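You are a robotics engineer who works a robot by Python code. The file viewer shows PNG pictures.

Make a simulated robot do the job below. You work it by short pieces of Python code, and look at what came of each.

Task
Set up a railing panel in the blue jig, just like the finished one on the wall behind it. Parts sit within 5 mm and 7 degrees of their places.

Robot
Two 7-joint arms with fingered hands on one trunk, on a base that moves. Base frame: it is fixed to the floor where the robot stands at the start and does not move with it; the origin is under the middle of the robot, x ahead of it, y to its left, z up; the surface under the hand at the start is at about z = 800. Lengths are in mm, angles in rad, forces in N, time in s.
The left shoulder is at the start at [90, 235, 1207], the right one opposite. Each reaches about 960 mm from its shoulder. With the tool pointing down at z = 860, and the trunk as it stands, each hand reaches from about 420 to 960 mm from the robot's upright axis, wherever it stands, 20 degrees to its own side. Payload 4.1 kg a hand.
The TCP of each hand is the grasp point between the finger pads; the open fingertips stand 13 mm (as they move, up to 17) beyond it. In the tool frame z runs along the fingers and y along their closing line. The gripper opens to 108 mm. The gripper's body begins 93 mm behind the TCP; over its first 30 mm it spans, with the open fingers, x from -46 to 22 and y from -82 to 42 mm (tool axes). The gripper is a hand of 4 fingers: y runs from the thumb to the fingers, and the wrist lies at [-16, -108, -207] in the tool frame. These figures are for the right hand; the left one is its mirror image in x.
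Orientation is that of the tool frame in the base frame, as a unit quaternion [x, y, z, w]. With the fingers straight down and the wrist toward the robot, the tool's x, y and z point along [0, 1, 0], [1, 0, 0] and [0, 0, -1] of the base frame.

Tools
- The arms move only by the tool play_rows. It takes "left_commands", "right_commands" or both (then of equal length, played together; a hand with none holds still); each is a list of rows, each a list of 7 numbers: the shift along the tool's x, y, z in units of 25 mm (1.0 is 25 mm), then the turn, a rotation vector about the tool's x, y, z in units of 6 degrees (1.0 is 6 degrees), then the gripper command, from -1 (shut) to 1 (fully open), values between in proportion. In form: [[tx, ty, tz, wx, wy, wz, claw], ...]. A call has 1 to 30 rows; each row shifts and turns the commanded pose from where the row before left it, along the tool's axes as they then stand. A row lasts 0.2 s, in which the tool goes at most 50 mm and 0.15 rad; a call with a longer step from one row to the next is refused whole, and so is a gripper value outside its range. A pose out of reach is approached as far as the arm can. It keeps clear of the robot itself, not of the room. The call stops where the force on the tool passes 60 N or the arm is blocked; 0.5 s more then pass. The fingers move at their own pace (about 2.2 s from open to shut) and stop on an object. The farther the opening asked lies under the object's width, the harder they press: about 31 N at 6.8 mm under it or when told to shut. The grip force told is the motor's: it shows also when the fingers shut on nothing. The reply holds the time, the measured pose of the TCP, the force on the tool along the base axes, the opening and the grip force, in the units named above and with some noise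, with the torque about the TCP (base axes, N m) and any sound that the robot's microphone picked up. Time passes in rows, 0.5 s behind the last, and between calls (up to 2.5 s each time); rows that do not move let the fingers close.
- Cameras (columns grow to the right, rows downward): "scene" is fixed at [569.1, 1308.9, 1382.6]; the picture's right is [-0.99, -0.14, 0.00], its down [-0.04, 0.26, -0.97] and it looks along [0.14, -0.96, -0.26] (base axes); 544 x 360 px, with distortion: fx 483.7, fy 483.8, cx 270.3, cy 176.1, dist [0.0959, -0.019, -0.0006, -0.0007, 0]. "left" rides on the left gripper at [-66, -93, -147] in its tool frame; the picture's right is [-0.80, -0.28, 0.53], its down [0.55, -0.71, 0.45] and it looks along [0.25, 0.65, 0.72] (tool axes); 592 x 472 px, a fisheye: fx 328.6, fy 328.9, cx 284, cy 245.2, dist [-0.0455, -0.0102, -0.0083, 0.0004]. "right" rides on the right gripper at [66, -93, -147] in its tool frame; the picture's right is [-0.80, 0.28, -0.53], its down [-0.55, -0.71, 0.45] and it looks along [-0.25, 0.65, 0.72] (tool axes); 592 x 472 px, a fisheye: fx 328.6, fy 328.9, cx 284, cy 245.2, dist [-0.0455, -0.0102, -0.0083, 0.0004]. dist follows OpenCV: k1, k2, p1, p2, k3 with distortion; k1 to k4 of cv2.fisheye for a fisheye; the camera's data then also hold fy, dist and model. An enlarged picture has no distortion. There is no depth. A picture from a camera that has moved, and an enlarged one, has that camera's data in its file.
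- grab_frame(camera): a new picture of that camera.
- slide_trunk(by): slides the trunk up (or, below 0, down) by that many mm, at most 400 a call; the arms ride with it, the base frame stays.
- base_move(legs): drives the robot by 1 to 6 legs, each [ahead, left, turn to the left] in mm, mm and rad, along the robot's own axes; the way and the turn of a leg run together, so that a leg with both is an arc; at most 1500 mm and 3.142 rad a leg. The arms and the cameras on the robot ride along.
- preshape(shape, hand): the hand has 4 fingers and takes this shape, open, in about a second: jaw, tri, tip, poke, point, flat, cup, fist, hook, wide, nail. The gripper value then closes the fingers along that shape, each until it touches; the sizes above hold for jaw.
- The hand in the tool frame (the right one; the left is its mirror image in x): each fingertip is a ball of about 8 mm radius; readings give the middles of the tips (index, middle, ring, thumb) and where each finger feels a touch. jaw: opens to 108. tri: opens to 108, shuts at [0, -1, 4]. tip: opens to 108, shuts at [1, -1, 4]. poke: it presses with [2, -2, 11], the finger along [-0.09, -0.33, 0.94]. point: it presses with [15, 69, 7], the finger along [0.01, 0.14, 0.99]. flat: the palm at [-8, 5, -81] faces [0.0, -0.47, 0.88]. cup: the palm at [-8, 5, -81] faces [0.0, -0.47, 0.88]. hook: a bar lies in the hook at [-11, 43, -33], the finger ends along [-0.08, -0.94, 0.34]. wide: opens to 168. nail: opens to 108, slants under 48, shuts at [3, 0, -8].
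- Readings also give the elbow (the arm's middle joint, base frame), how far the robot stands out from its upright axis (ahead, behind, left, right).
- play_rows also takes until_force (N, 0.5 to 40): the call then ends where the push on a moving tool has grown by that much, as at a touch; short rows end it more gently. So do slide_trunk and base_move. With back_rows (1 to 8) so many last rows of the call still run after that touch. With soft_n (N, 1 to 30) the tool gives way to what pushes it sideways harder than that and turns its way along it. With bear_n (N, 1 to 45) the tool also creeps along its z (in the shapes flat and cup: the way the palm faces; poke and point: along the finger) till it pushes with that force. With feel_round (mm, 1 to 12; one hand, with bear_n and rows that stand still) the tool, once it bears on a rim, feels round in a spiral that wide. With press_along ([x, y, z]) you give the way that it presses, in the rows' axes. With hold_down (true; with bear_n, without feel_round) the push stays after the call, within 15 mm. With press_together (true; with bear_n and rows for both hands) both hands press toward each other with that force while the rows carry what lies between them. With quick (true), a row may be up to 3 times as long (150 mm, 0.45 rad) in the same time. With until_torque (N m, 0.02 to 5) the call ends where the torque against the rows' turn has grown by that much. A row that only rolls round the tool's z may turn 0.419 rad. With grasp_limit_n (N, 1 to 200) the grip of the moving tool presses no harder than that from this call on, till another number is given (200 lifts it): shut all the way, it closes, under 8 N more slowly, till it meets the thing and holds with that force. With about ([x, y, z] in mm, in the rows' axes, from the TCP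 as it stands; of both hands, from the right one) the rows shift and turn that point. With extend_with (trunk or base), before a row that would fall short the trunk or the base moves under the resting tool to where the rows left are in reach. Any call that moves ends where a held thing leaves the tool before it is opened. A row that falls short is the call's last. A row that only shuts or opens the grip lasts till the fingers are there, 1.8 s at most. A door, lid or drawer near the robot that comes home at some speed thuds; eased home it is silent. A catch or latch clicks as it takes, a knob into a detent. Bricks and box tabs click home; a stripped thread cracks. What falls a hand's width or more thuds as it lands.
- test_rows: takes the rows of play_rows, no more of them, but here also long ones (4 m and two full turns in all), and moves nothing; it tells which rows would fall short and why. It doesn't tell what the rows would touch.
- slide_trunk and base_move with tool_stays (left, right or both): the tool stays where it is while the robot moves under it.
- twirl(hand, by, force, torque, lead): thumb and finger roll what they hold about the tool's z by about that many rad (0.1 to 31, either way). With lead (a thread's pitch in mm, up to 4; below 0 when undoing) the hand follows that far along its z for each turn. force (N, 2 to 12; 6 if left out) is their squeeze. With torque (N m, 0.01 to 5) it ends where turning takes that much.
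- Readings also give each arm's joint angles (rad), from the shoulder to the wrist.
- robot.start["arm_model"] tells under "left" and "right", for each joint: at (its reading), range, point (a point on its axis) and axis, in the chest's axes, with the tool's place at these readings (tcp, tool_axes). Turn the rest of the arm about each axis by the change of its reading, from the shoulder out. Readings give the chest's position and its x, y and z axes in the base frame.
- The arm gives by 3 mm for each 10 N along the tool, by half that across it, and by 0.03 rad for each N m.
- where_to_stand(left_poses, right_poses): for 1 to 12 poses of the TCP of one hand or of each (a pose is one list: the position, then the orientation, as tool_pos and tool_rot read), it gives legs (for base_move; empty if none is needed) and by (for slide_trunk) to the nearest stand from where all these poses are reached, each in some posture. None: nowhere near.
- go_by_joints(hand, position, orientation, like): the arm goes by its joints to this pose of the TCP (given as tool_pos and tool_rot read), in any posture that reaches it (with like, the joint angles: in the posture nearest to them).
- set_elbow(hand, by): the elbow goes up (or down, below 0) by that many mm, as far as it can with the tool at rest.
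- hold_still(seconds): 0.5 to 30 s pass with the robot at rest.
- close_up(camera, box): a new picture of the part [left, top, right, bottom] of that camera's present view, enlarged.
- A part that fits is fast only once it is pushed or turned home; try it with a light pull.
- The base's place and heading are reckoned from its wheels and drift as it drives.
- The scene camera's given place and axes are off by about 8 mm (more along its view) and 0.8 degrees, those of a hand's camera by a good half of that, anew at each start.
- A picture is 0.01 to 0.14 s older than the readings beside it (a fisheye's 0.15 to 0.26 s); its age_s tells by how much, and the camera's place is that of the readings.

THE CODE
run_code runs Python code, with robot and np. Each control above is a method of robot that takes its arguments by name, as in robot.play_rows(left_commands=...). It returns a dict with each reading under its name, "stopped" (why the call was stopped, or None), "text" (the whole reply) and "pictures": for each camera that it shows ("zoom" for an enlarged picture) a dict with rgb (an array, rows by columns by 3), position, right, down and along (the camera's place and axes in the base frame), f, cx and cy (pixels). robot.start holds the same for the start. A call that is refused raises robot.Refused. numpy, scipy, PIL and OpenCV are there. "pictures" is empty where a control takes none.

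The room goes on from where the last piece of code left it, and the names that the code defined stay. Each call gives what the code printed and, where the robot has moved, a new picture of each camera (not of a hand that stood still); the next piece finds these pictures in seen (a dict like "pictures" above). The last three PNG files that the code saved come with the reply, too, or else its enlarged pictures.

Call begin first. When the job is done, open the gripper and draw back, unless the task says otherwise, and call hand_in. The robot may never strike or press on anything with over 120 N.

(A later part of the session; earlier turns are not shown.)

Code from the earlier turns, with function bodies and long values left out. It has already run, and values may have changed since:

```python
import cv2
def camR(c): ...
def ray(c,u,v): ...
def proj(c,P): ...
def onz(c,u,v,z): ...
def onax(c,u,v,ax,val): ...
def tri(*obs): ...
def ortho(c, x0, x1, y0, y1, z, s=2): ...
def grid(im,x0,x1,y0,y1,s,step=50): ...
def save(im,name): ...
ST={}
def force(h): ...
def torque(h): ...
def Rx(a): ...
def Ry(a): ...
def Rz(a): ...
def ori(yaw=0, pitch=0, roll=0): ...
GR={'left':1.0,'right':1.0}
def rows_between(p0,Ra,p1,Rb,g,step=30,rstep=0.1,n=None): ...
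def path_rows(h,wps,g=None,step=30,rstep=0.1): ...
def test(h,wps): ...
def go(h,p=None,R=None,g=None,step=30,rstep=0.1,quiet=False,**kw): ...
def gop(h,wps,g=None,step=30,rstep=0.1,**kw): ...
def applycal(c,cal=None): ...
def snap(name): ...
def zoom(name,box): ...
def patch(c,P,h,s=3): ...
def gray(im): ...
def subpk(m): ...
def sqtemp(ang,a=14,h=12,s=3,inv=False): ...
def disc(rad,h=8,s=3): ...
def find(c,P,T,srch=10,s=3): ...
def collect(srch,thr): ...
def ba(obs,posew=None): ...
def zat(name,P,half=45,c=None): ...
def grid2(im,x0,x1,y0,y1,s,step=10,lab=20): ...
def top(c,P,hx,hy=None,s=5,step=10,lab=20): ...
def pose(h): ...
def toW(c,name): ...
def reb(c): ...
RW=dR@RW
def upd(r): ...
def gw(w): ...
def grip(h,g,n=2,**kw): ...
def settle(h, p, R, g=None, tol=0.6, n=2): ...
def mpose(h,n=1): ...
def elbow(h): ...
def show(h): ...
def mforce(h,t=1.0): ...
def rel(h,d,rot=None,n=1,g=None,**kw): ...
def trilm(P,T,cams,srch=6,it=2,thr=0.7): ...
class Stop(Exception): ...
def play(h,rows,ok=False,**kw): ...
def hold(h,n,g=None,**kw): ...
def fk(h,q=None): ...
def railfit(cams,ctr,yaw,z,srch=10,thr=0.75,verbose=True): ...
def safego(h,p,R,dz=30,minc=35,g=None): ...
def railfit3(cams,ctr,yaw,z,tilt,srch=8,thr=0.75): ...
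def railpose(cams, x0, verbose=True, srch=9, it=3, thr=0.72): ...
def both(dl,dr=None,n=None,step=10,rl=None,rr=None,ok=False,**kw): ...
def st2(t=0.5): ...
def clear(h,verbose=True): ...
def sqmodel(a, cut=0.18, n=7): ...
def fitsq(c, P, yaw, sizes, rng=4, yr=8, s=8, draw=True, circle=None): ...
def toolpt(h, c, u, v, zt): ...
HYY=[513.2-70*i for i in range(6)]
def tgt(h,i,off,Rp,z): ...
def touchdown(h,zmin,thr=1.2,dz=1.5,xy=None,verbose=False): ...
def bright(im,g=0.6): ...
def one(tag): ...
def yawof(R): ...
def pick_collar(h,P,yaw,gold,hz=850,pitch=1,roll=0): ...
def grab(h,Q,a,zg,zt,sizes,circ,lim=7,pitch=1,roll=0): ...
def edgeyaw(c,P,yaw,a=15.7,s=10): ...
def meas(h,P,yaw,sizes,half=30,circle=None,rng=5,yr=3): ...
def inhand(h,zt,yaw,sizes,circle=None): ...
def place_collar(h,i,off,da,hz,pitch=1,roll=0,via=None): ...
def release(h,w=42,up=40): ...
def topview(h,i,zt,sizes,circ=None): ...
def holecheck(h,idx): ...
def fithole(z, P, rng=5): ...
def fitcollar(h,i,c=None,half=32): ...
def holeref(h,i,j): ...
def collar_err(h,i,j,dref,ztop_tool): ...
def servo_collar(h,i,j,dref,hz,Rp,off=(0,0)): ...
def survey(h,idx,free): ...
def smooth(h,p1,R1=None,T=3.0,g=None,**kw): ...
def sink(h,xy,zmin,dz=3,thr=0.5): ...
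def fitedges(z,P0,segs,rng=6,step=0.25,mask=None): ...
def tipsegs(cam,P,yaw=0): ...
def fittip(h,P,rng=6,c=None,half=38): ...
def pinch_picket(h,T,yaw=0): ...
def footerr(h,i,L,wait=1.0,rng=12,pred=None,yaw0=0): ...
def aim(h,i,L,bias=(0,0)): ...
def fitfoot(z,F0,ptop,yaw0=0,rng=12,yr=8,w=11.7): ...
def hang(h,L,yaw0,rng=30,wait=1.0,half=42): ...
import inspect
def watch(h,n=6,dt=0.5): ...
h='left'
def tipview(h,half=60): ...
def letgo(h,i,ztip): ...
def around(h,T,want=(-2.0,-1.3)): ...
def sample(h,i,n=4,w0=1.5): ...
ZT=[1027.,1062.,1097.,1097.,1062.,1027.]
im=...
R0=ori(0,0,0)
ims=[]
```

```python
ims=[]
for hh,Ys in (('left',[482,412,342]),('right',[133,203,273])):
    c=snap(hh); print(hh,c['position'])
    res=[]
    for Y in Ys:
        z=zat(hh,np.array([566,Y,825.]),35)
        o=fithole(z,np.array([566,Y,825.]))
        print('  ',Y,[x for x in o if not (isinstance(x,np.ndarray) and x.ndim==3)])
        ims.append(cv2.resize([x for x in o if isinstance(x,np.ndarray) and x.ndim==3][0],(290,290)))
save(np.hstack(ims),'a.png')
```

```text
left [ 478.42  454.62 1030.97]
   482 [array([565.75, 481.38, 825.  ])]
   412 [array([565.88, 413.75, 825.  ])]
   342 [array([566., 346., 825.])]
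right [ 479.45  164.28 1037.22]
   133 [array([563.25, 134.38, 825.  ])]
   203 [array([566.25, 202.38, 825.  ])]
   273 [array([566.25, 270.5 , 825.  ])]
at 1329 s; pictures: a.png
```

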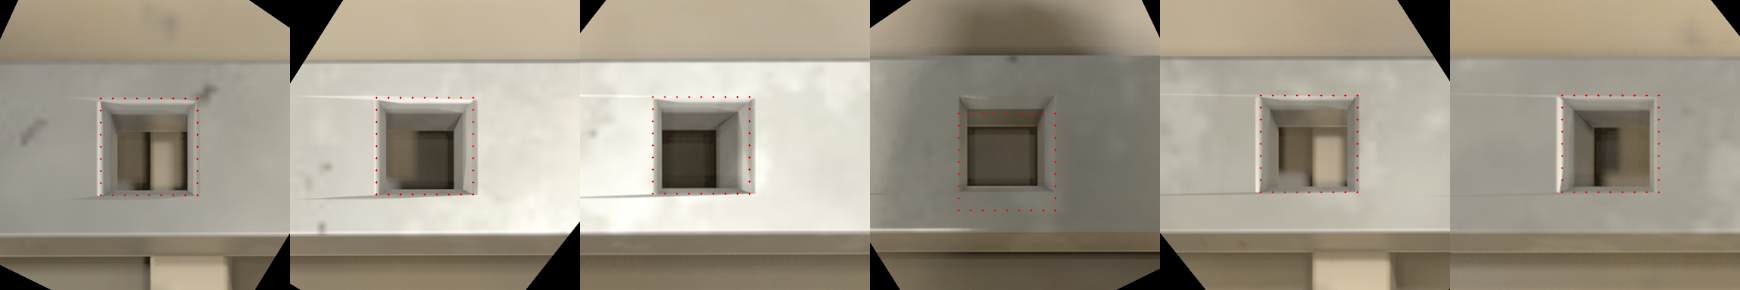

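```python
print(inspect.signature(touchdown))
for hh,Y in (('left',519),('right',99)):
    ft=ST[hh+'_fingertips'][0]; print(ft)
    X=567-ft[1]
    go(hh,np.array([X,Y,846]),R0,step=12,quiet=True)
    print(pose(hh)[0],mforce(hh,0.5))
    for k in range(12):
        rel(hh,[0,0,-2],n=1,ok=True)
        F=mforce(hh,0.5); p,R=pose(hh); ft=ST[hh+'_fingertips'][0]
        print('  ',p,F,ft,ST.get(hh+'_touch'), 'ball bottom',(p+R@np.array(ft))[2]-8)
        if F[2]>1.2: break
    rel(hh,[0,0,25],n=3,ok=True)
    go(hh,np.array([567,Y,870]),R0,step=12,quiet=True,ok=True)
```

```text
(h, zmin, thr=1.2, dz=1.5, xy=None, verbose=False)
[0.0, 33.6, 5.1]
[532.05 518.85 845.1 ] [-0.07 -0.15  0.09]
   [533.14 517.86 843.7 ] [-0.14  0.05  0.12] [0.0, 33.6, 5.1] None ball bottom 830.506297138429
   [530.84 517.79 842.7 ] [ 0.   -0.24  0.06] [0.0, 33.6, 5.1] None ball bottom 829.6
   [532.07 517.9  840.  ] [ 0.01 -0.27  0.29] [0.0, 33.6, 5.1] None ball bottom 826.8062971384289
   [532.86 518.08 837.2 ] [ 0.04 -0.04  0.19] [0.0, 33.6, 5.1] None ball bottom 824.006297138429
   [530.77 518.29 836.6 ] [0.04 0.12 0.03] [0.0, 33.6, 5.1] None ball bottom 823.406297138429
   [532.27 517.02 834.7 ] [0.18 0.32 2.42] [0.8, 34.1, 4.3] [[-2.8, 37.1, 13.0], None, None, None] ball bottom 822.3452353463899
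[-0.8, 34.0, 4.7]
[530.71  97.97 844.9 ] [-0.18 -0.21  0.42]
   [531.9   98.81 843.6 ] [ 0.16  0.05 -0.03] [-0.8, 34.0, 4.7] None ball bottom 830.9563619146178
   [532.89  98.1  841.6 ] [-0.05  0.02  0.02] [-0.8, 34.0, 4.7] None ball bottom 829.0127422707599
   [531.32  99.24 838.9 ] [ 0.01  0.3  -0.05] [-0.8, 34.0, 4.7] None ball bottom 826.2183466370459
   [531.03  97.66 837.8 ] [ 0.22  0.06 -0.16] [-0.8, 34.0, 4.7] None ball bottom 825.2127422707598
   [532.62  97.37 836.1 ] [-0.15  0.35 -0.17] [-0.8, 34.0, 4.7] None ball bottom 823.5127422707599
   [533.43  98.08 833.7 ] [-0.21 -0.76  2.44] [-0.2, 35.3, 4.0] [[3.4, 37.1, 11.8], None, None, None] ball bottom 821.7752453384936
at 1351 s; pictures: scene, right, left
```

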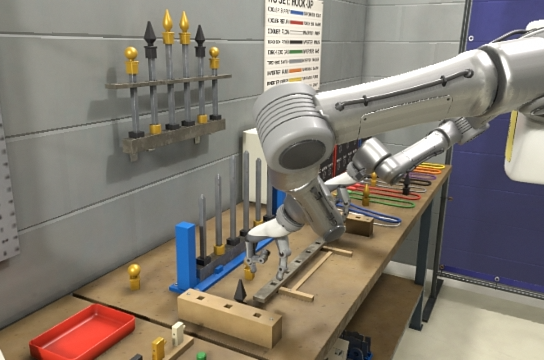

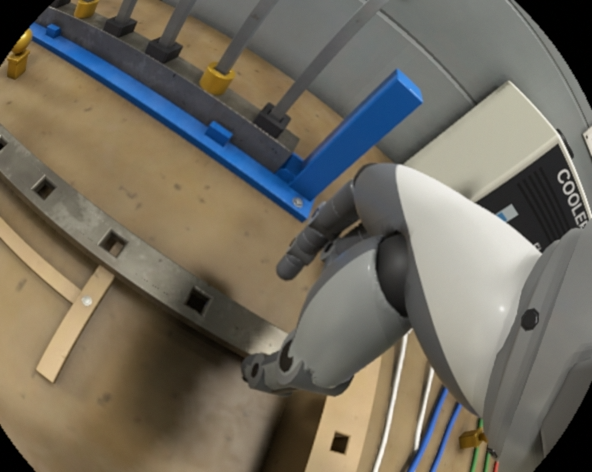

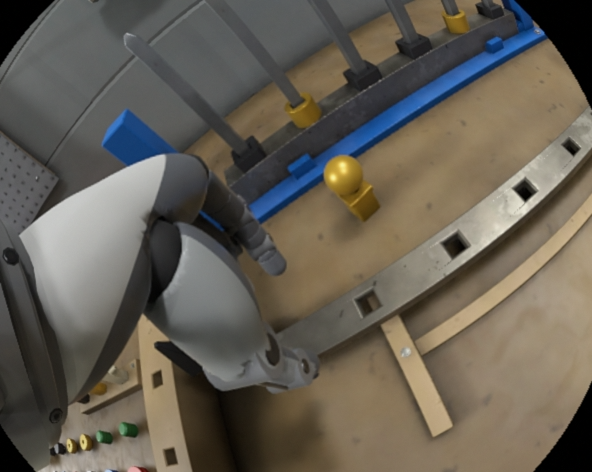

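```python
GP={'left':np.array([568.,518.5,820.5]),'right':np.array([568.,97.,820.5])}
for hh in GP:
    go(hh,GP[hh]+np.array([0,0,25]),R0,step=12,quiet=True)
    go(hh,GP[hh]+np.array([0,0,2]),R0,step=6,quiet=True)
    settle(hh,GP[hh],R0,n=4,tol=0.9)
    show(hh)
st2()
ims=[]
for hh in GP:
    p,R=pose(hh)
    z=zat(hh,p+np.array([0,-15 if hh=='left' else 15,2]),130)
    ims.append(top(z,np.array([567,p[1]+(-15 if hh=='left' else 15),822.5]),45,50,s=6))
save(np.hstack(ims),'a.png')
```

```text
left: p=[568.6 517.  820.6] ypr=-0.1,-0.4,0.3 F=[ 0.8 -1.9  0.1] T=[0.03 0.   0.01] w=55.1 gf=0.0 elb=[ 370.  791. 1232.] stop=None
right: p=[566.7  96.3 821.1] ypr=0.3,-0.1,0.3 F=[ 0.1 -0.1  0.4] T=[-0.02  0.    0.01] w=54.6 gf=0.1 elb=[ 242. -163. 1122.] stop=None
  left [568.  518.  821.5] F [-0.4 -0.1  0.3] w 55.1 None clr 137
  right [566.6  96.2 821.3] F [-0.   0.   0.2] w 54.6 None clr 133
at 1364 s; pictures: scene, right, left, a.png
```

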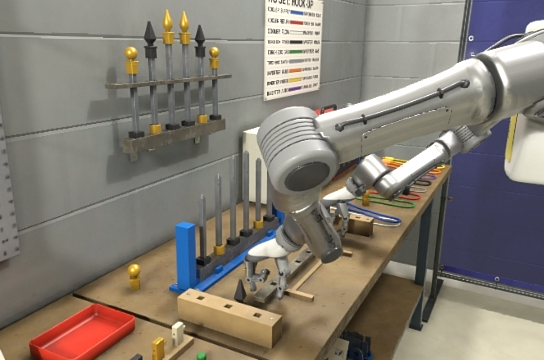

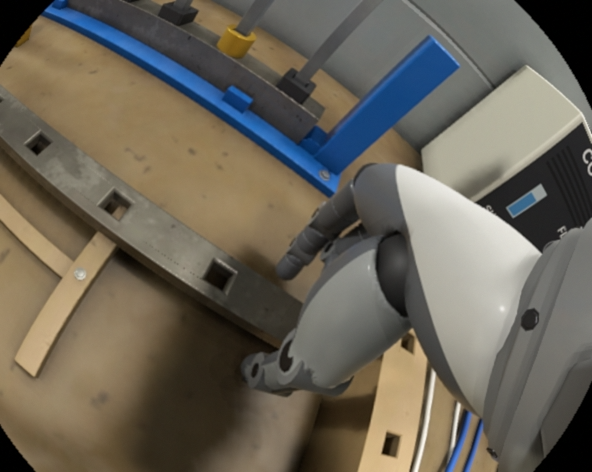

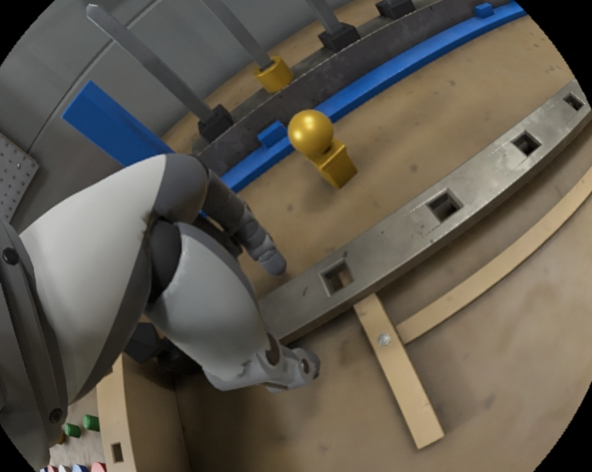

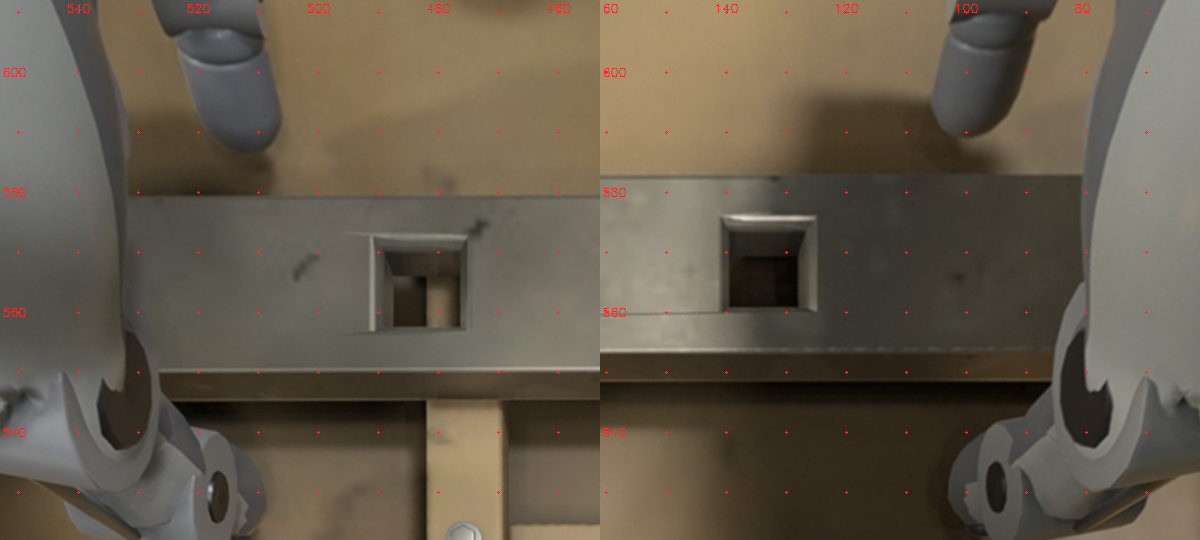

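```python
both([0,0,-1],[0.8,0,-0.8],n=1)
GR['left']=GR['right']=-1
rows=[[0,0,0,0,0,0,-1]]*9
r=robot.play_rows(left_commands=rows,right_commands=rows,grasp_limit_n=22); upd(r); print(r['stopped'])
def w2(t=0.6):
    upd(robot.hold_still(seconds=t))
    for hh in ('left','right'):
        tc=ST.get(hh+'_touch') or [None]*4
        print('  ',hh,np.round(pose(hh)[0],1),'F',np.round(RW@np.array(ST[hh+'_mean force']),1),'w',ST[hh+'_width'],'f',ST[hh+'_finger_force'],ST[hh+'_fingertips'][0],ST[hh+'_fingertips'][3],'t',tc[0],tc[3])
w2()
both([0,0,3],[0,0,3],n=3); w2()
both([0,0,4],[0,0,4],n=3); w2(); w2(1.5)
```

```text
None
   left [569.4 517.8 819.3] F [ 0.1  0.7 -0.3] w 21.4 f 21.6 [0.5, 16.4, 4.5] [1.3, -22.5, 3.4] t [-1.3, 11.4, 3.6] [0.9, -18.1, 3.1]
   right [567.9  96.2 818.6] F [ 0.9 -0.1  0. ] w 21.3 f 22.0 [-0.4, 18.4, 3.6] [-0.5, -22.6, 3.2] t [0.6, 13.7, 3.9] [-0.9, -15.6, 2.4]
   left [568.3 517.3 821. ] F [ 0.1 -0.3 -4.5] w 21.4 f 22.1 [0.5, 16.4, 4.5] [1.3, -22.5, 3.4] t [-0.1, 12.5, 4.8] [1.0, -17.9, 3.6]
   right [568.4  96.4 820.6] F [-0.1  0.2 -4. ] w 21.2 f 21.8 [-0.4, 18.4, 3.6] [-0.5, -22.6, 3.2] t [0.5, 12.7, 4.3] [-1.2, -16.7, 3.3]
   left [569.4 517.5 823.5] F [ 0.  -1.2 -5.5] w 21.2 f 22.3 [0.5, 16.4, 4.5] [1.3, -22.5, 3.4] t [0.4, 11.8, 4.0] [0.9, -18.7, 3.1]
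   right [568.4  95.9 824.7] F [-0.2  1.3 -5.2] w 21.2 f 21.7 [-0.4, 18.4, 3.6] [-0.5, -22.6, 3.2] t [0.8, 12.8, 4.2] [-0.5, -16.8, 2.8]
   left [569.3 517.4 823.4] F [ 0.3 -1.3 -5.5] w 21.2 f 21.8 [0.5, 16.4, 4.5] [1.3, -22.5, 3.4] t [0.5, 11.2, 3.7] [1.3, -18.2, 2.9]
   right [568.4  95.9 824.7] F [-0.1  1.2 -5.1] w 21.2 f 21.9 [-0.4, 18.4, 3.6] [-0.5, -22.6, 3.2] t [1.0, 13.0, 4.2] [-1.1, -16.4, 3.4]
at 1374 s; pictures: scene, right, left
```

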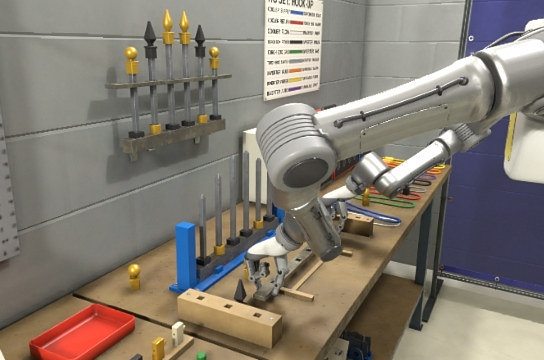

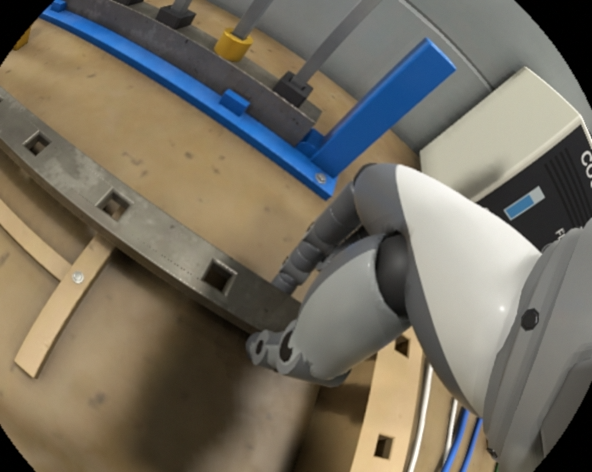

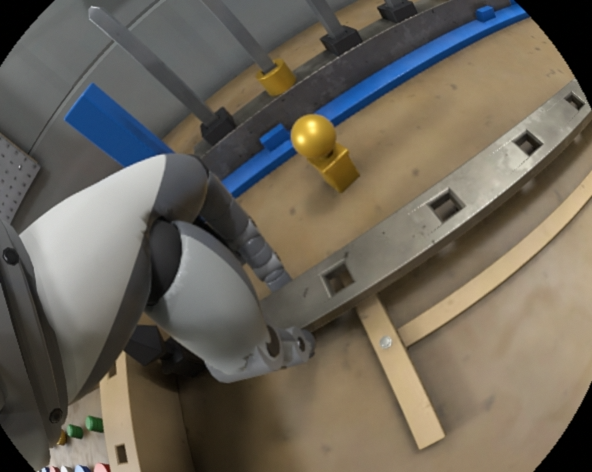

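```python
def holeview(hh):
    p,R=pose(hh); sg=-1 if hh=='left' else 1
    P=p+np.array([-1.5,36*sg,3.0])
    z=zat(hh,P,32)
    o=fithole(z,P)
    Q=o[0]; im=o[1]
    print('   ',hh,'hole-TCP',np.round(Q-p,1))
    return Q,cv2.resize(im,(300,300))
a=[holeview(hh)[1] for hh in ('left','right')]
both([0,0,40],[0,0,40],n=10); w2(); 
upd(robot.hold_still(seconds=3))
a+=[holeview(hh)[1] for hh in ('left','right')]
save(np.hstack(a),'a.png')
```

```text
left hole-TCP [ -3.9 -34.6   3. ]
    right hole-TCP [-0.9 36.4  3. ]
   left [570.  517.6 867.3] F [ 0.3 -1.9 -5.1] w 21.2 f 22.3 [0.5, 16.4, 4.5] [1.3, -22.5, 3.4] t [-0.3, 11.9, 4.3] [1.0, -17.8, 3.0]
   right [569.6  95.5 867. ] F [-0.3  1.5 -5.7] w 21.6 f 22.4 [-0.4, 18.4, 3.6] [-0.5, -22.6, 3.2] t [-0.3, 12.8, 4.1] [-1.2, -16.5, 3.3]
    left hole-TCP [ -5.  -34.8   3. ]
    right hole-TCP [-1.4 36.8  3. ]
at 1380 s; pictures: scene, right, left, a.png
```

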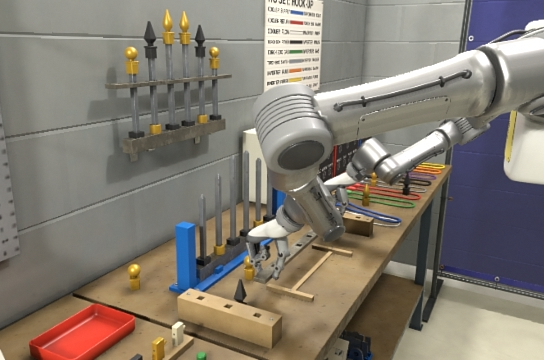

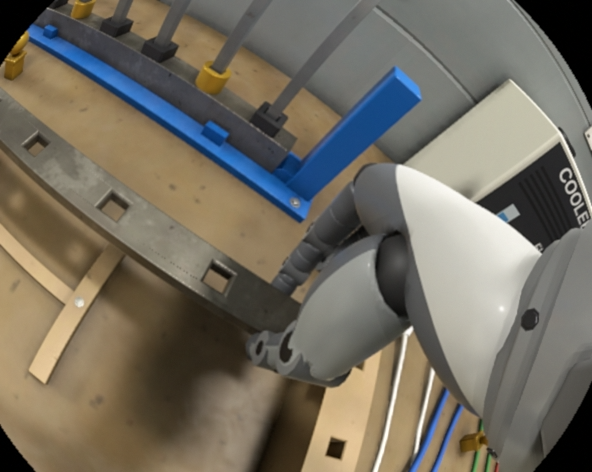

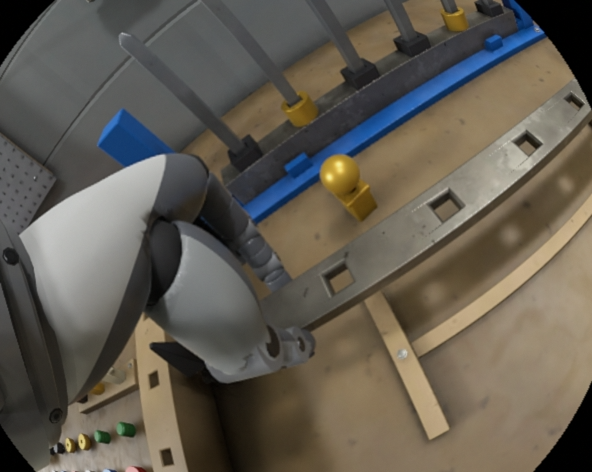

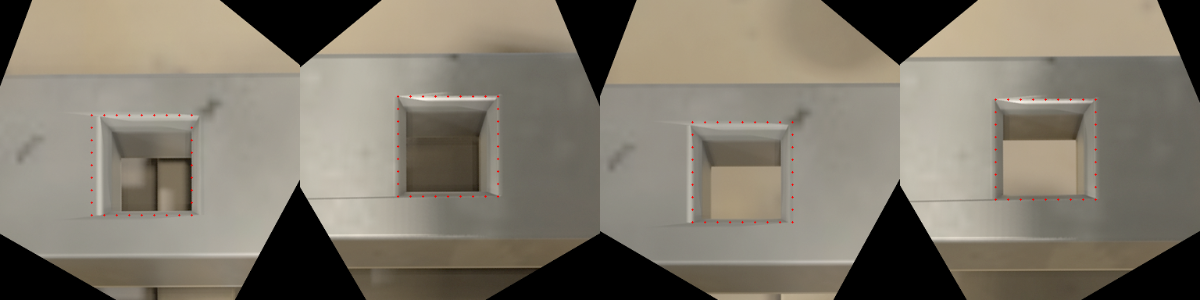

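```python
def holetool(hh):
    p,R=pose(hh); sg=-1 if hh=='left' else 1
    P=p+np.array([-2.5,36*sg,3.0])
    z=zat(hh,P,32)
    Q,im=fithole(z,P)
    t=R.T@(Q-p)
    # put on tool plane z=-3
    c=R.T@(z['position']-p); d=t-c; t=c+d*(-3-c[2])/d[2]
    print('   ',hh,'hole in tool',np.round(t,2))
    return cv2.resize(im,(300,300))
a=[holetool(hh) for hh in ('left','right')]
upd(robot.hold_still(seconds=5))
a+=[holetool(hh) for hh in ('left','right')]
w2()
save(np.hstack(a),'a.png')
```

```text
left hole in tool [-34.72  -4.95  -3.  ]
    right hole in tool [36.84 -1.3  -3.  ]
    left hole in tool [-34.72  -4.95  -3.  ]
    right hole in tool [36.96 -1.3  -3.  ]
   left [570.  517.6 867.3] F [ 0.2 -1.3 -5.1] w 19.9 f 21.8 [-0.8, 15.2, 3.9] [1.3, -22.5, 3.4] t [0.4, 11.8, 5.2] [0.7, -17.7, 3.1]
   right [569.7  95.4 866.9] F [-0.   1.4 -5. ] w 21.2 f 22.2 [0.0, 16.5, 3.9] [-0.5, -22.6, 3.2] t [-0.4, 13.4, 3.7] [-1.6, -17.3, 2.7]
at 1385 s; pictures: scene, a.png
```

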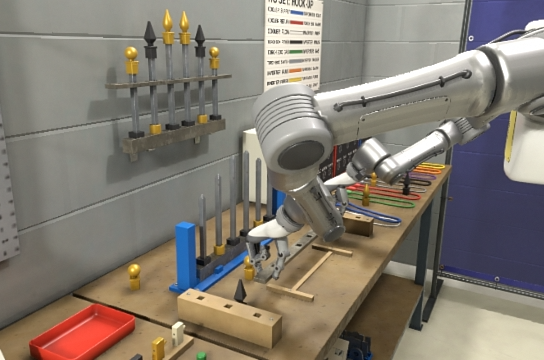

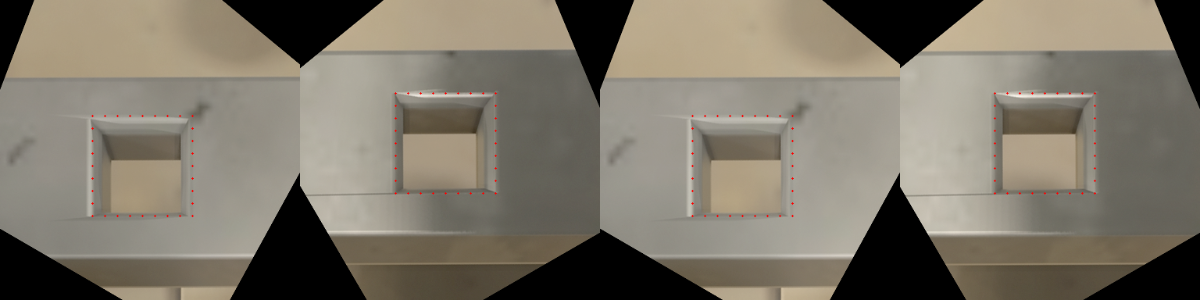

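```python
def bmove(d,n,dz_level=True):
    pl,pr=pose('left')[0],pose('right')[0]
    d=np.array(d,float)
    dl=d.copy(); dr=d.copy()
    dz=(pl[2]-pr[2]); 
    if dz_level: dl[2]-=dz/2; dr[2]+=dz/2
    Fl=RW@np.array(ST['left_mean force']); Fr=RW@np.array(ST['right_mean force'])
    t=(Fr[1]-Fl[1])/2   # >0: tension
    s=np.clip(t*0.25,-1.2,1.2)
    dl[1]-=s; dr[1]+=s
    both(dl,dr,n=n); w2()
for k in range(3):
    bmove([0,0,86],12)
a=[holetool(hh) for hh in ('left','right')]
```

```text
left [568.8 516.6 950.9] F [ 0.1 -0.4 -5.3] w 19.9 f 21.7 [-0.8, 15.2, 3.9] [1.3, -22.5, 3.4] t [-0.2, 11.4, 4.1] [0.7, -18.5, 3.0]
   right [566.9  96.8 953.1] F [-0.2  0.2 -5.2] w 21.2 f 22.1 [0.0, 16.5, 3.9] [-0.5, -22.6, 3.2] t [0.1, 13.5, 4.3] [-1.1, -17.1, 3.1]
   left [ 569.4  517.3 1039.3] F [-0.1  3.6 -5. ] w 19.9 f 22.1 [-0.8, 15.2, 3.9] [1.3, -22.5, 3.4] t [0.1, 11.8, 3.9] [0.8, -17.8, 3.0]
   right [ 569.1   97.3 1037.8] F [-0.4 -3.8 -5.6] w 21.7 f 22.3 [0.0, 16.5, 3.9] [-1.5, -24.1, 2.7] t [-0.1, 13.2, 4.1] [-0.9, -17.5, 3.2]
   left [ 568.7  518.3 1124.1] F [-0.3  1.1 -5.5] w 20.0 f 22.1 [-0.8, 15.2, 3.9] [0.5, -23.9, 2.7] t [0.5, 12.2, 4.9] [0.9, -18.4, 2.4]
   right [ 567.4   96.9 1124.2] F [-0.  -1.1 -4.7] w 21.7 f 22.4 [0.6, 16.8, 4.0] [-1.5, -24.1, 2.7] t [1.3, 13.6, 4.3] [-1.5, -17.0, 3.2]
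    left hole in tool [-35.34  -4.08  -3.  ]
    right hole in tool [37.68 -1.27 -3.  ]
at 1397 s; pictures: scene, right, left, 2210_zoom.png, 2212_zoom.png
```

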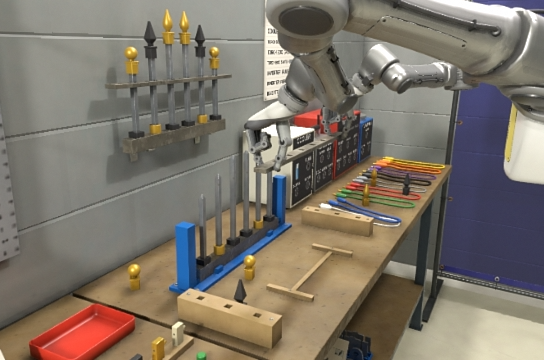

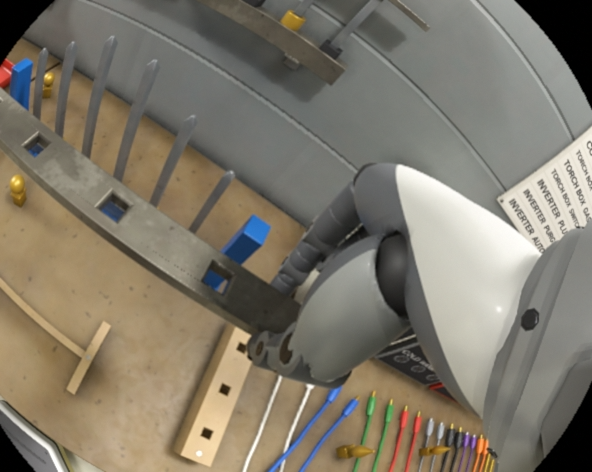

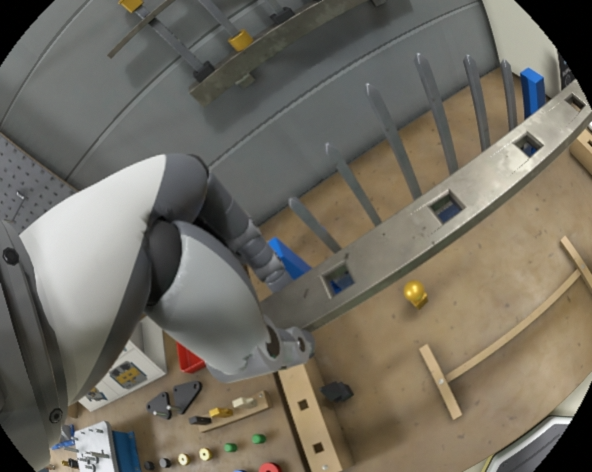

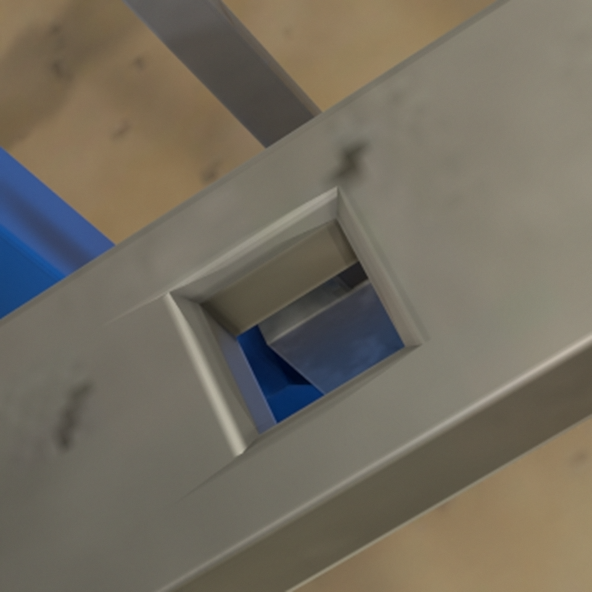

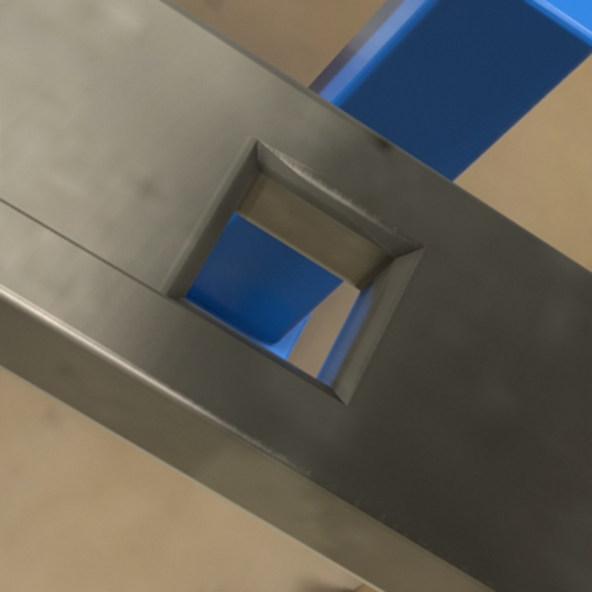

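```python
bmove([70,30.5,0],12)
bmove([66,0,0],12)
def railvstips():
    out={}
    ims=[]
    for hh,idx in (('left',(0,1,2)),('right',(5,4,3))):
        p,R=pose(hh); pl,pr=pose('left')[0],pose('right')[0]
        c=snap(hh)
        for i in idx:
            Y=(pl[1]+pr[1])/2+0.8+(HYY[i]-338.2); f=(Y-pr[1])/(pl[1]-pr[1]); P=pr+(pl-pr)*f+np.array([-2,0,1.0])
            z=zat(hh,P,32,c=c); Q,im=fithole(z,P)
            T,sc,im2=fittip(hh,np.array([750.,HYY[i],ZT[i]]),rng=6,c=c)
            print(hh,i,'hole',np.round(Q,1),'tip',np.round(T,1),round(sc,2),'d',np.round((T-Q)[:2],1))
            out[i]=(T-Q)[:2]
            ims.append(np.vstack([cv2.resize(im,(290,290)),cv2.resize(im2,(290,290))]))
    return out,np.hstack(ims)
o,im=railvstips(); save(im,'a.png')
```

```text
left [ 639.   549.5 1124.4] F [-0.1 -1.9 -5.1] w 20.0 f 22.1 [0.2, 16.5, 3.1] [0.9, -24.2, 2.7] t [-0.3, 12.4, 4.5] [1.8, -18.2, 3.6]
   right [ 637.3  127.  1124.5] F [-0.1  2.4 -5.3] w 21.7 f 22.2 [0.6, 16.8, 4.0] [-1.5, -24.1, 2.7] t [0.9, 13.1, 3.8] [-0.9, -17.8, 3.2]
   left [ 705.3  548.4 1122.7] F [-0.4  1.5 -5.6] w 20.1 f 21.8 [0.3, 15.4, 5.5] [0.9, -24.2, 2.7] t [0.0, 11.9, 4.7] [0.9, -17.9, 3.2]
   right [ 703.9  127.5 1123.7] F [-0.1 -1.6 -5.5] w 21.7 f 21.9 [0.0, 17.5, 3.6] [-1.5, -24.1, 2.7] t [0.9, 13.3, 3.4] [-1.3, -17.5, 3.6]
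left 0 hole [ 702.9  512.1 1123.8] tip [ 744.2  510.  1027. ] 0.13 d [41.3 -2.2]
left 1 hole [ 702.9  443.4 1123.9] tip [ 751.   439.7 1062. ] 0.36 d [48.1 -3.7]
left 2 hole [ 702.7  373.4 1124.1] tip [ 748.   374.7 1097. ] 0.56 d [45.3  1.3]
right 5 hole [ 702.7  163.1 1124.6] tip [ 746.   163.2 1027. ] 0.26 d [43.3  0.1]
right 4 hole [ 702.8  232.4 1124.4] tip [ 747.2  238.5 1062. ] 0.28 d [44.5  6.1]
right 3 hole [ 702.7  303.3 1124.3] tip [ 748.8  300.2 1097. ] 0.52 d [46.  -3.1]
at 1404 s; pictures: scene, right, left, a.png
```

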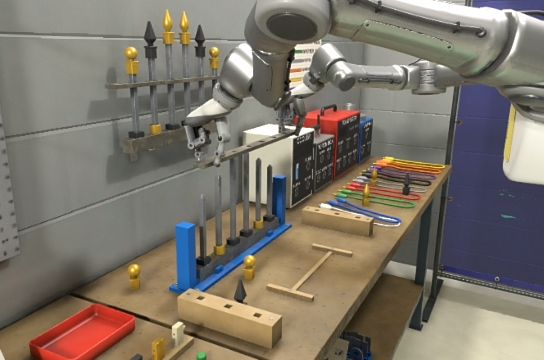

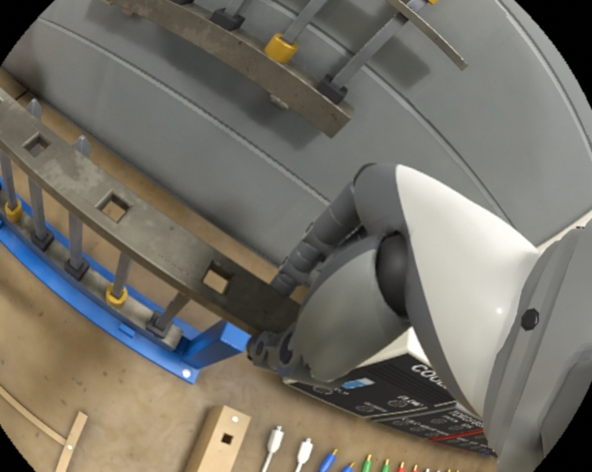

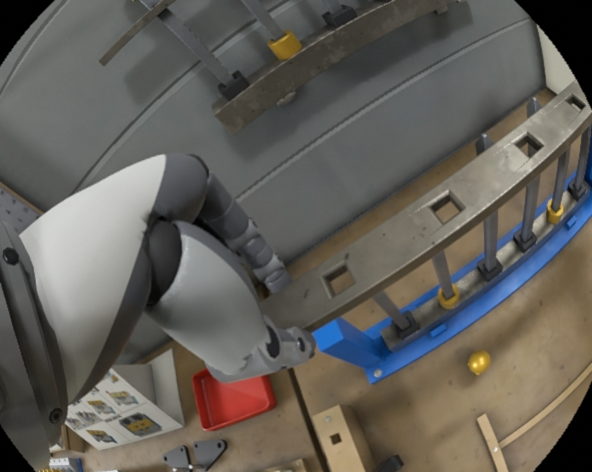

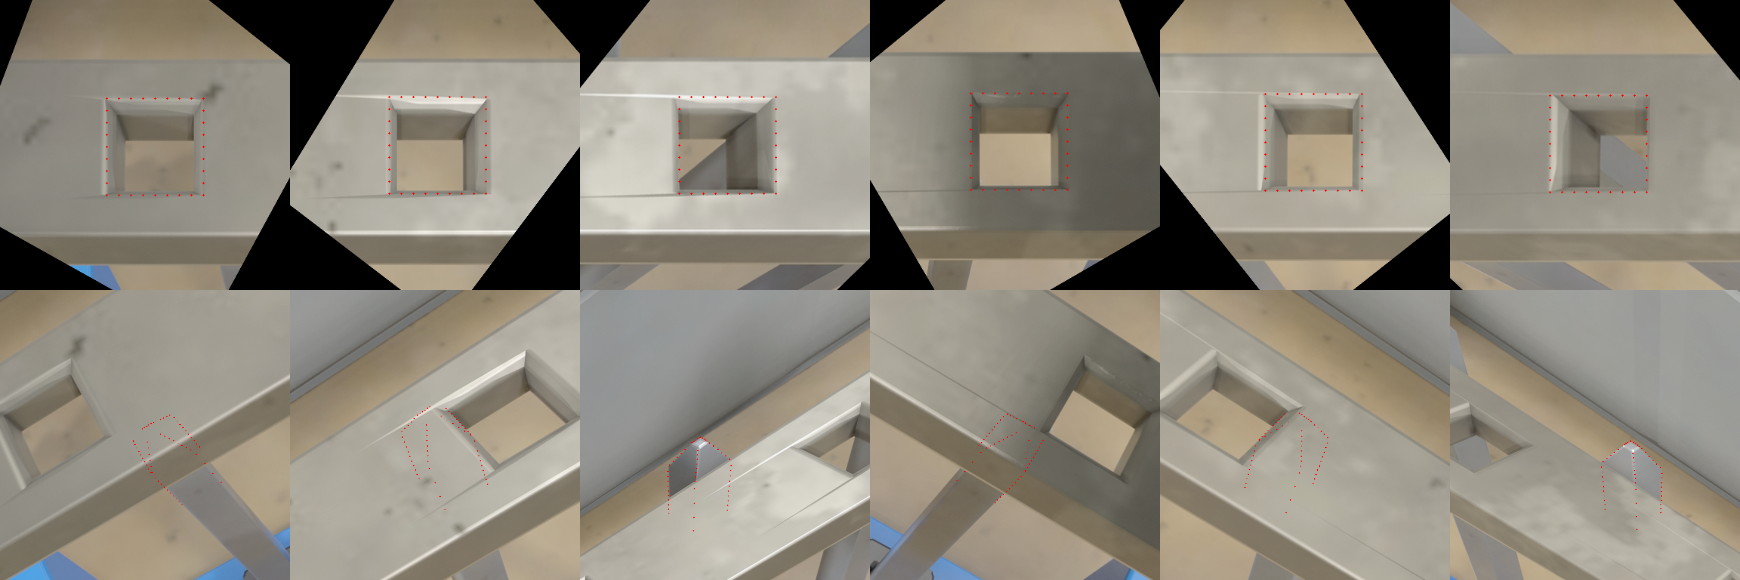

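```python
def bgo(X,Yc,z,n):
    pl,pr=pose('left')[0],pose('right')[0]
    Fl=RW@np.array(ST['left_mean force']); Fr=RW@np.array(ST['right_mean force'])
    s=np.clip((Fr[1]-Fl[1])/2*0.25,-1.2,1.2)
    dy=Yc-(pl[1]+pr[1])/2
    both([X[0]-pl[0],dy-s,z-pl[2]],[X[1]-pr[0],dy+s,z-pr[2]],n=n); w2()
XT=(705.3+47.3,703.9+47.5); YC=(548.4+127.5)/2-0.6
bgo(XT,YC,1122,10)
bgo(XT,YC,1108,5)
def holepics(pairs,half=28):
    ims=[]
    pl,pr=pose('left')[0],pose('right')[0]
    cs={}
    for hh,i in pairs:
        if hh not in cs: cs[hh]=snap(hh)
        Y=(pl[1]+pr[1])/2+0.3+(HYY[i]-338.2); f=(Y-pr[1])/(pl[1]-pr[1]); P=pr+(pl-pr)*f+np.array([-2,0,-6.0])
        z=zat(hh,P,half,c=cs[hh]); ims.append(cv2.resize(z['rgb'],(440,440)))
    return np.hstack(ims)
save(holepics([('left',2),('right',3)],36),'a.png')
```

```text
left [ 751.6  549.  1124.6] F [-0.2  1.9 -5.2] w 20.0 f 22.4 [0.3, 15.4, 5.5] [0.9, -24.2, 2.7] t [0.1, 12.3, 4.6] [1.3, -17.7, 3.1]
   right [ 751.   128.1 1121.8] F [-0.6 -1.9 -5.2] w 21.7 f 21.8 [0.0, 17.5, 3.6] [-1.5, -24.1, 2.7] t [-0.2, 13.0, 3.8] [-0.5, -16.9, 2.5]
   left [ 754.1  548.3 1106.6] F [ 0.4  0.3 -5.6] w 20.4 f 21.5 [-2.8, 16.1, 4.6] [1.1, -24.2, 2.4] t [-3.0, 11.5, 4.6] [1.1, -18.4, 1.8]
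   right [ 751.1  125.6 1109. ] F [-0.7 -0.6 -5.1] w 21.7 f 22.6 [0.0, 17.5, 3.6] [-1.5, -24.1, 2.7] t [1.1, 14.1, 4.6] [-0.6, -16.9, 3.1]
at 1409 s; pictures: scene, right, left, a.png
```

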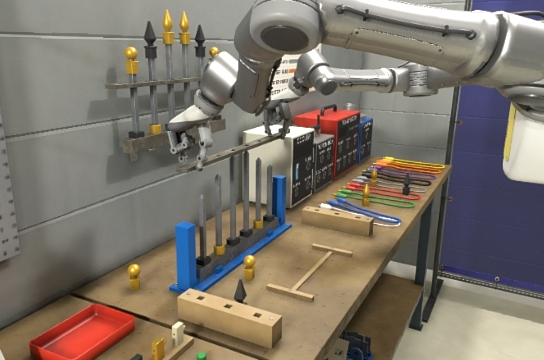

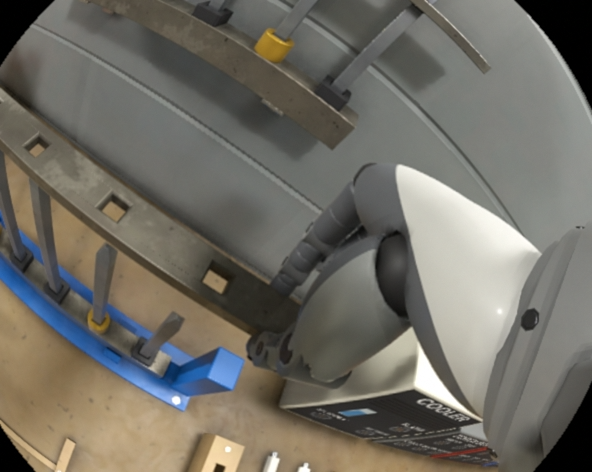

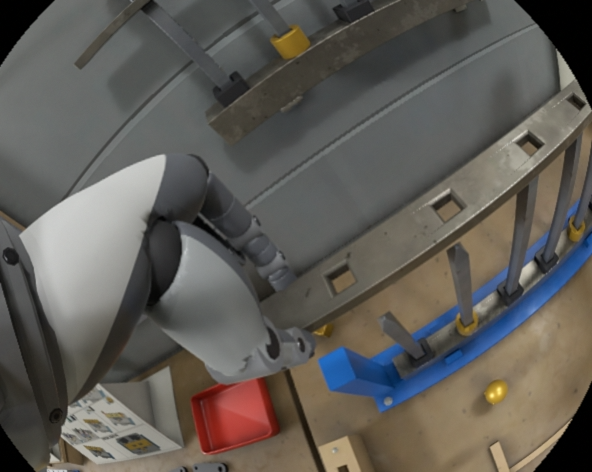

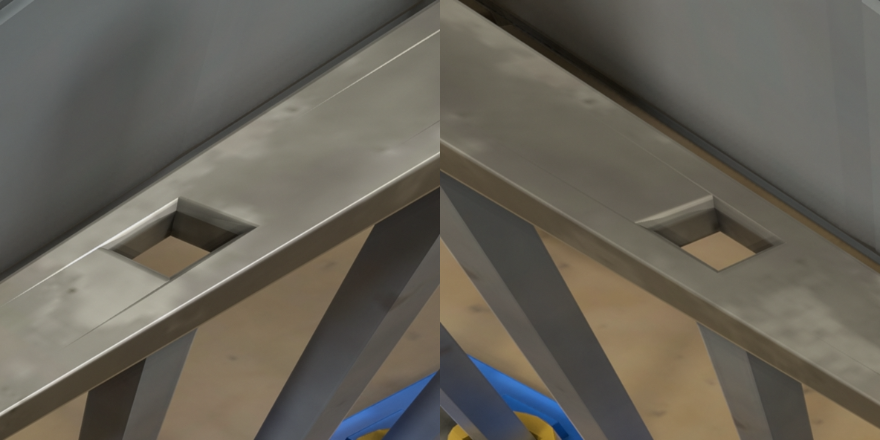

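```python
o,im=railvstips(); save(im,'a.png')
a=[holetool(hh) for hh in ('left','right')]
```

```text
left 0 hole [ 749.4  512.5 1107.8] tip [ 749.   512.2 1027. ] 0.72 d [-0.4 -0.3]
left 1 hole [ 749.3  443.6 1108.2] tip [ 748.5  443.4 1062. ] 0.79 d [-0.8 -0.1]
left 2 hole [ 749.1  373.7 1108.6] tip [ 746.   378.5 1097. ] 0.42 d [-3.1  4.7]
right 5 hole [ 749.9  162.6 1109.8] tip [ 750.2  162.2 1027. ] 0.8 d [ 0.3 -0.4]
right 4 hole [ 750.3  231.5 1109.4] tip [ 750.5  231.2 1062. ] 0.79 d [ 0.2 -0.3]
right 3 hole [ 750.5  302.  1109. ] tip [ 750.5  301.  1097. ] 0.29 d [ 0. -1.]
    left hole in tool [-36.12  -4.62  -3.  ]
    right hole in tool [37.31 -1.52 -3.  ]
at 1409 s; pictures: a.png
```

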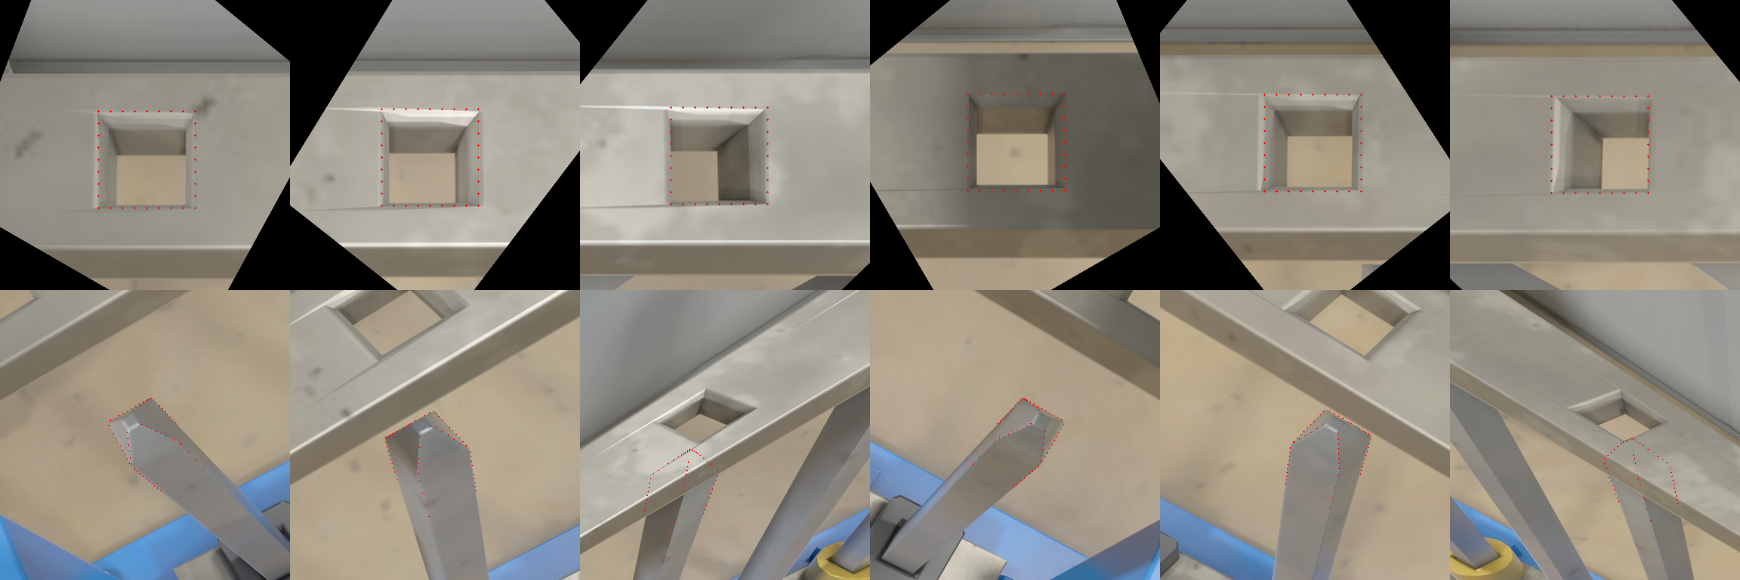

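```python
XT=(753.4,751.3); YC=337.0
def Fz2(): return ST['left_mean force'][2],ST['right_mean force'][2]
for z in (1102,1097,1092,1087):
    bgo(XT,YC,z,3)
    if sum(Fz2())>-7: break
save(holepics([('left',2),('right',3)],36),'a.png')
```

```text
left [ 751.8  548.  1102.9] F [ 0.6 -1.5 -5.6] w 20.4 f 22.4 [-2.8, 16.1, 4.6] [1.1, -24.2, 2.4] t [-3.3, 11.9, 4.7] [1.3, -18.4, 1.5]
   right [ 751.5  124.9 1102.8] F [-0.2  0.9 -5.1] w 22.0 f 22.3 [0.9, 17.3, 3.7] [-1.5, -24.1, 2.7] t [0.9, 12.8, 4.5] [-1.0, -16.5, 3.0]
   left [ 754.9  549.1 1095.8] F [-0.  -1.3 -5.2] w 20.5 f 22.1 [-0.4, 15.9, 4.2] [1.6, -24.6, 2.8] t [0.0, 11.3, 4.2] [1.7, -19.0, 3.2]
   right [ 750.8  126.4 1096.5] F [ 0.3  1.4 -5.3] w 22.0 f 22.1 [0.9, 17.3, 3.7] [-1.5, -24.1, 2.7] t [0.6, 13.0, 4.3] [-0.4, -17.2, 4.0]
   left [ 752.3  547.3 1092.4] F [-0.3  1.1 -5.4] w 20.6 f 22.3 [-0.4, 15.9, 4.2] [1.6, -24.6, 2.8] t [-0.2, 11.2, 3.7] [1.0, -18.5, 2.9]
   right [ 750.2  125.5 1090.4] F [ 0.2 -0.5 -4.8] w 22.1 f 22.0 [0.9, 17.3, 3.7] [-1.5, -24.1, 2.7] t [1.2, 12.9, 3.9] [-0.9, -16.8, 3.2]
   left [ 753.1  548.1 1088.8] F [-0.   1.4 -5.3] w 20.6 f 22.0 [-0.4, 15.9, 4.2] [1.6, -24.6, 2.8] t [-0.5, 11.6, 4.0] [0.3, -19.2, 2.9]
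   right [ 752.4  127.1 1088.1] F [ 0.4 -1.1 -5.2] w 22.1 f 22.4 [0.9, 17.3, 3.7] [-1.5, -24.1, 2.7] t [0.8, 13.7, 4.2] [-0.7, -17.0, 2.2]
at 1416 s; pictures: scene, right, left, a.png
```

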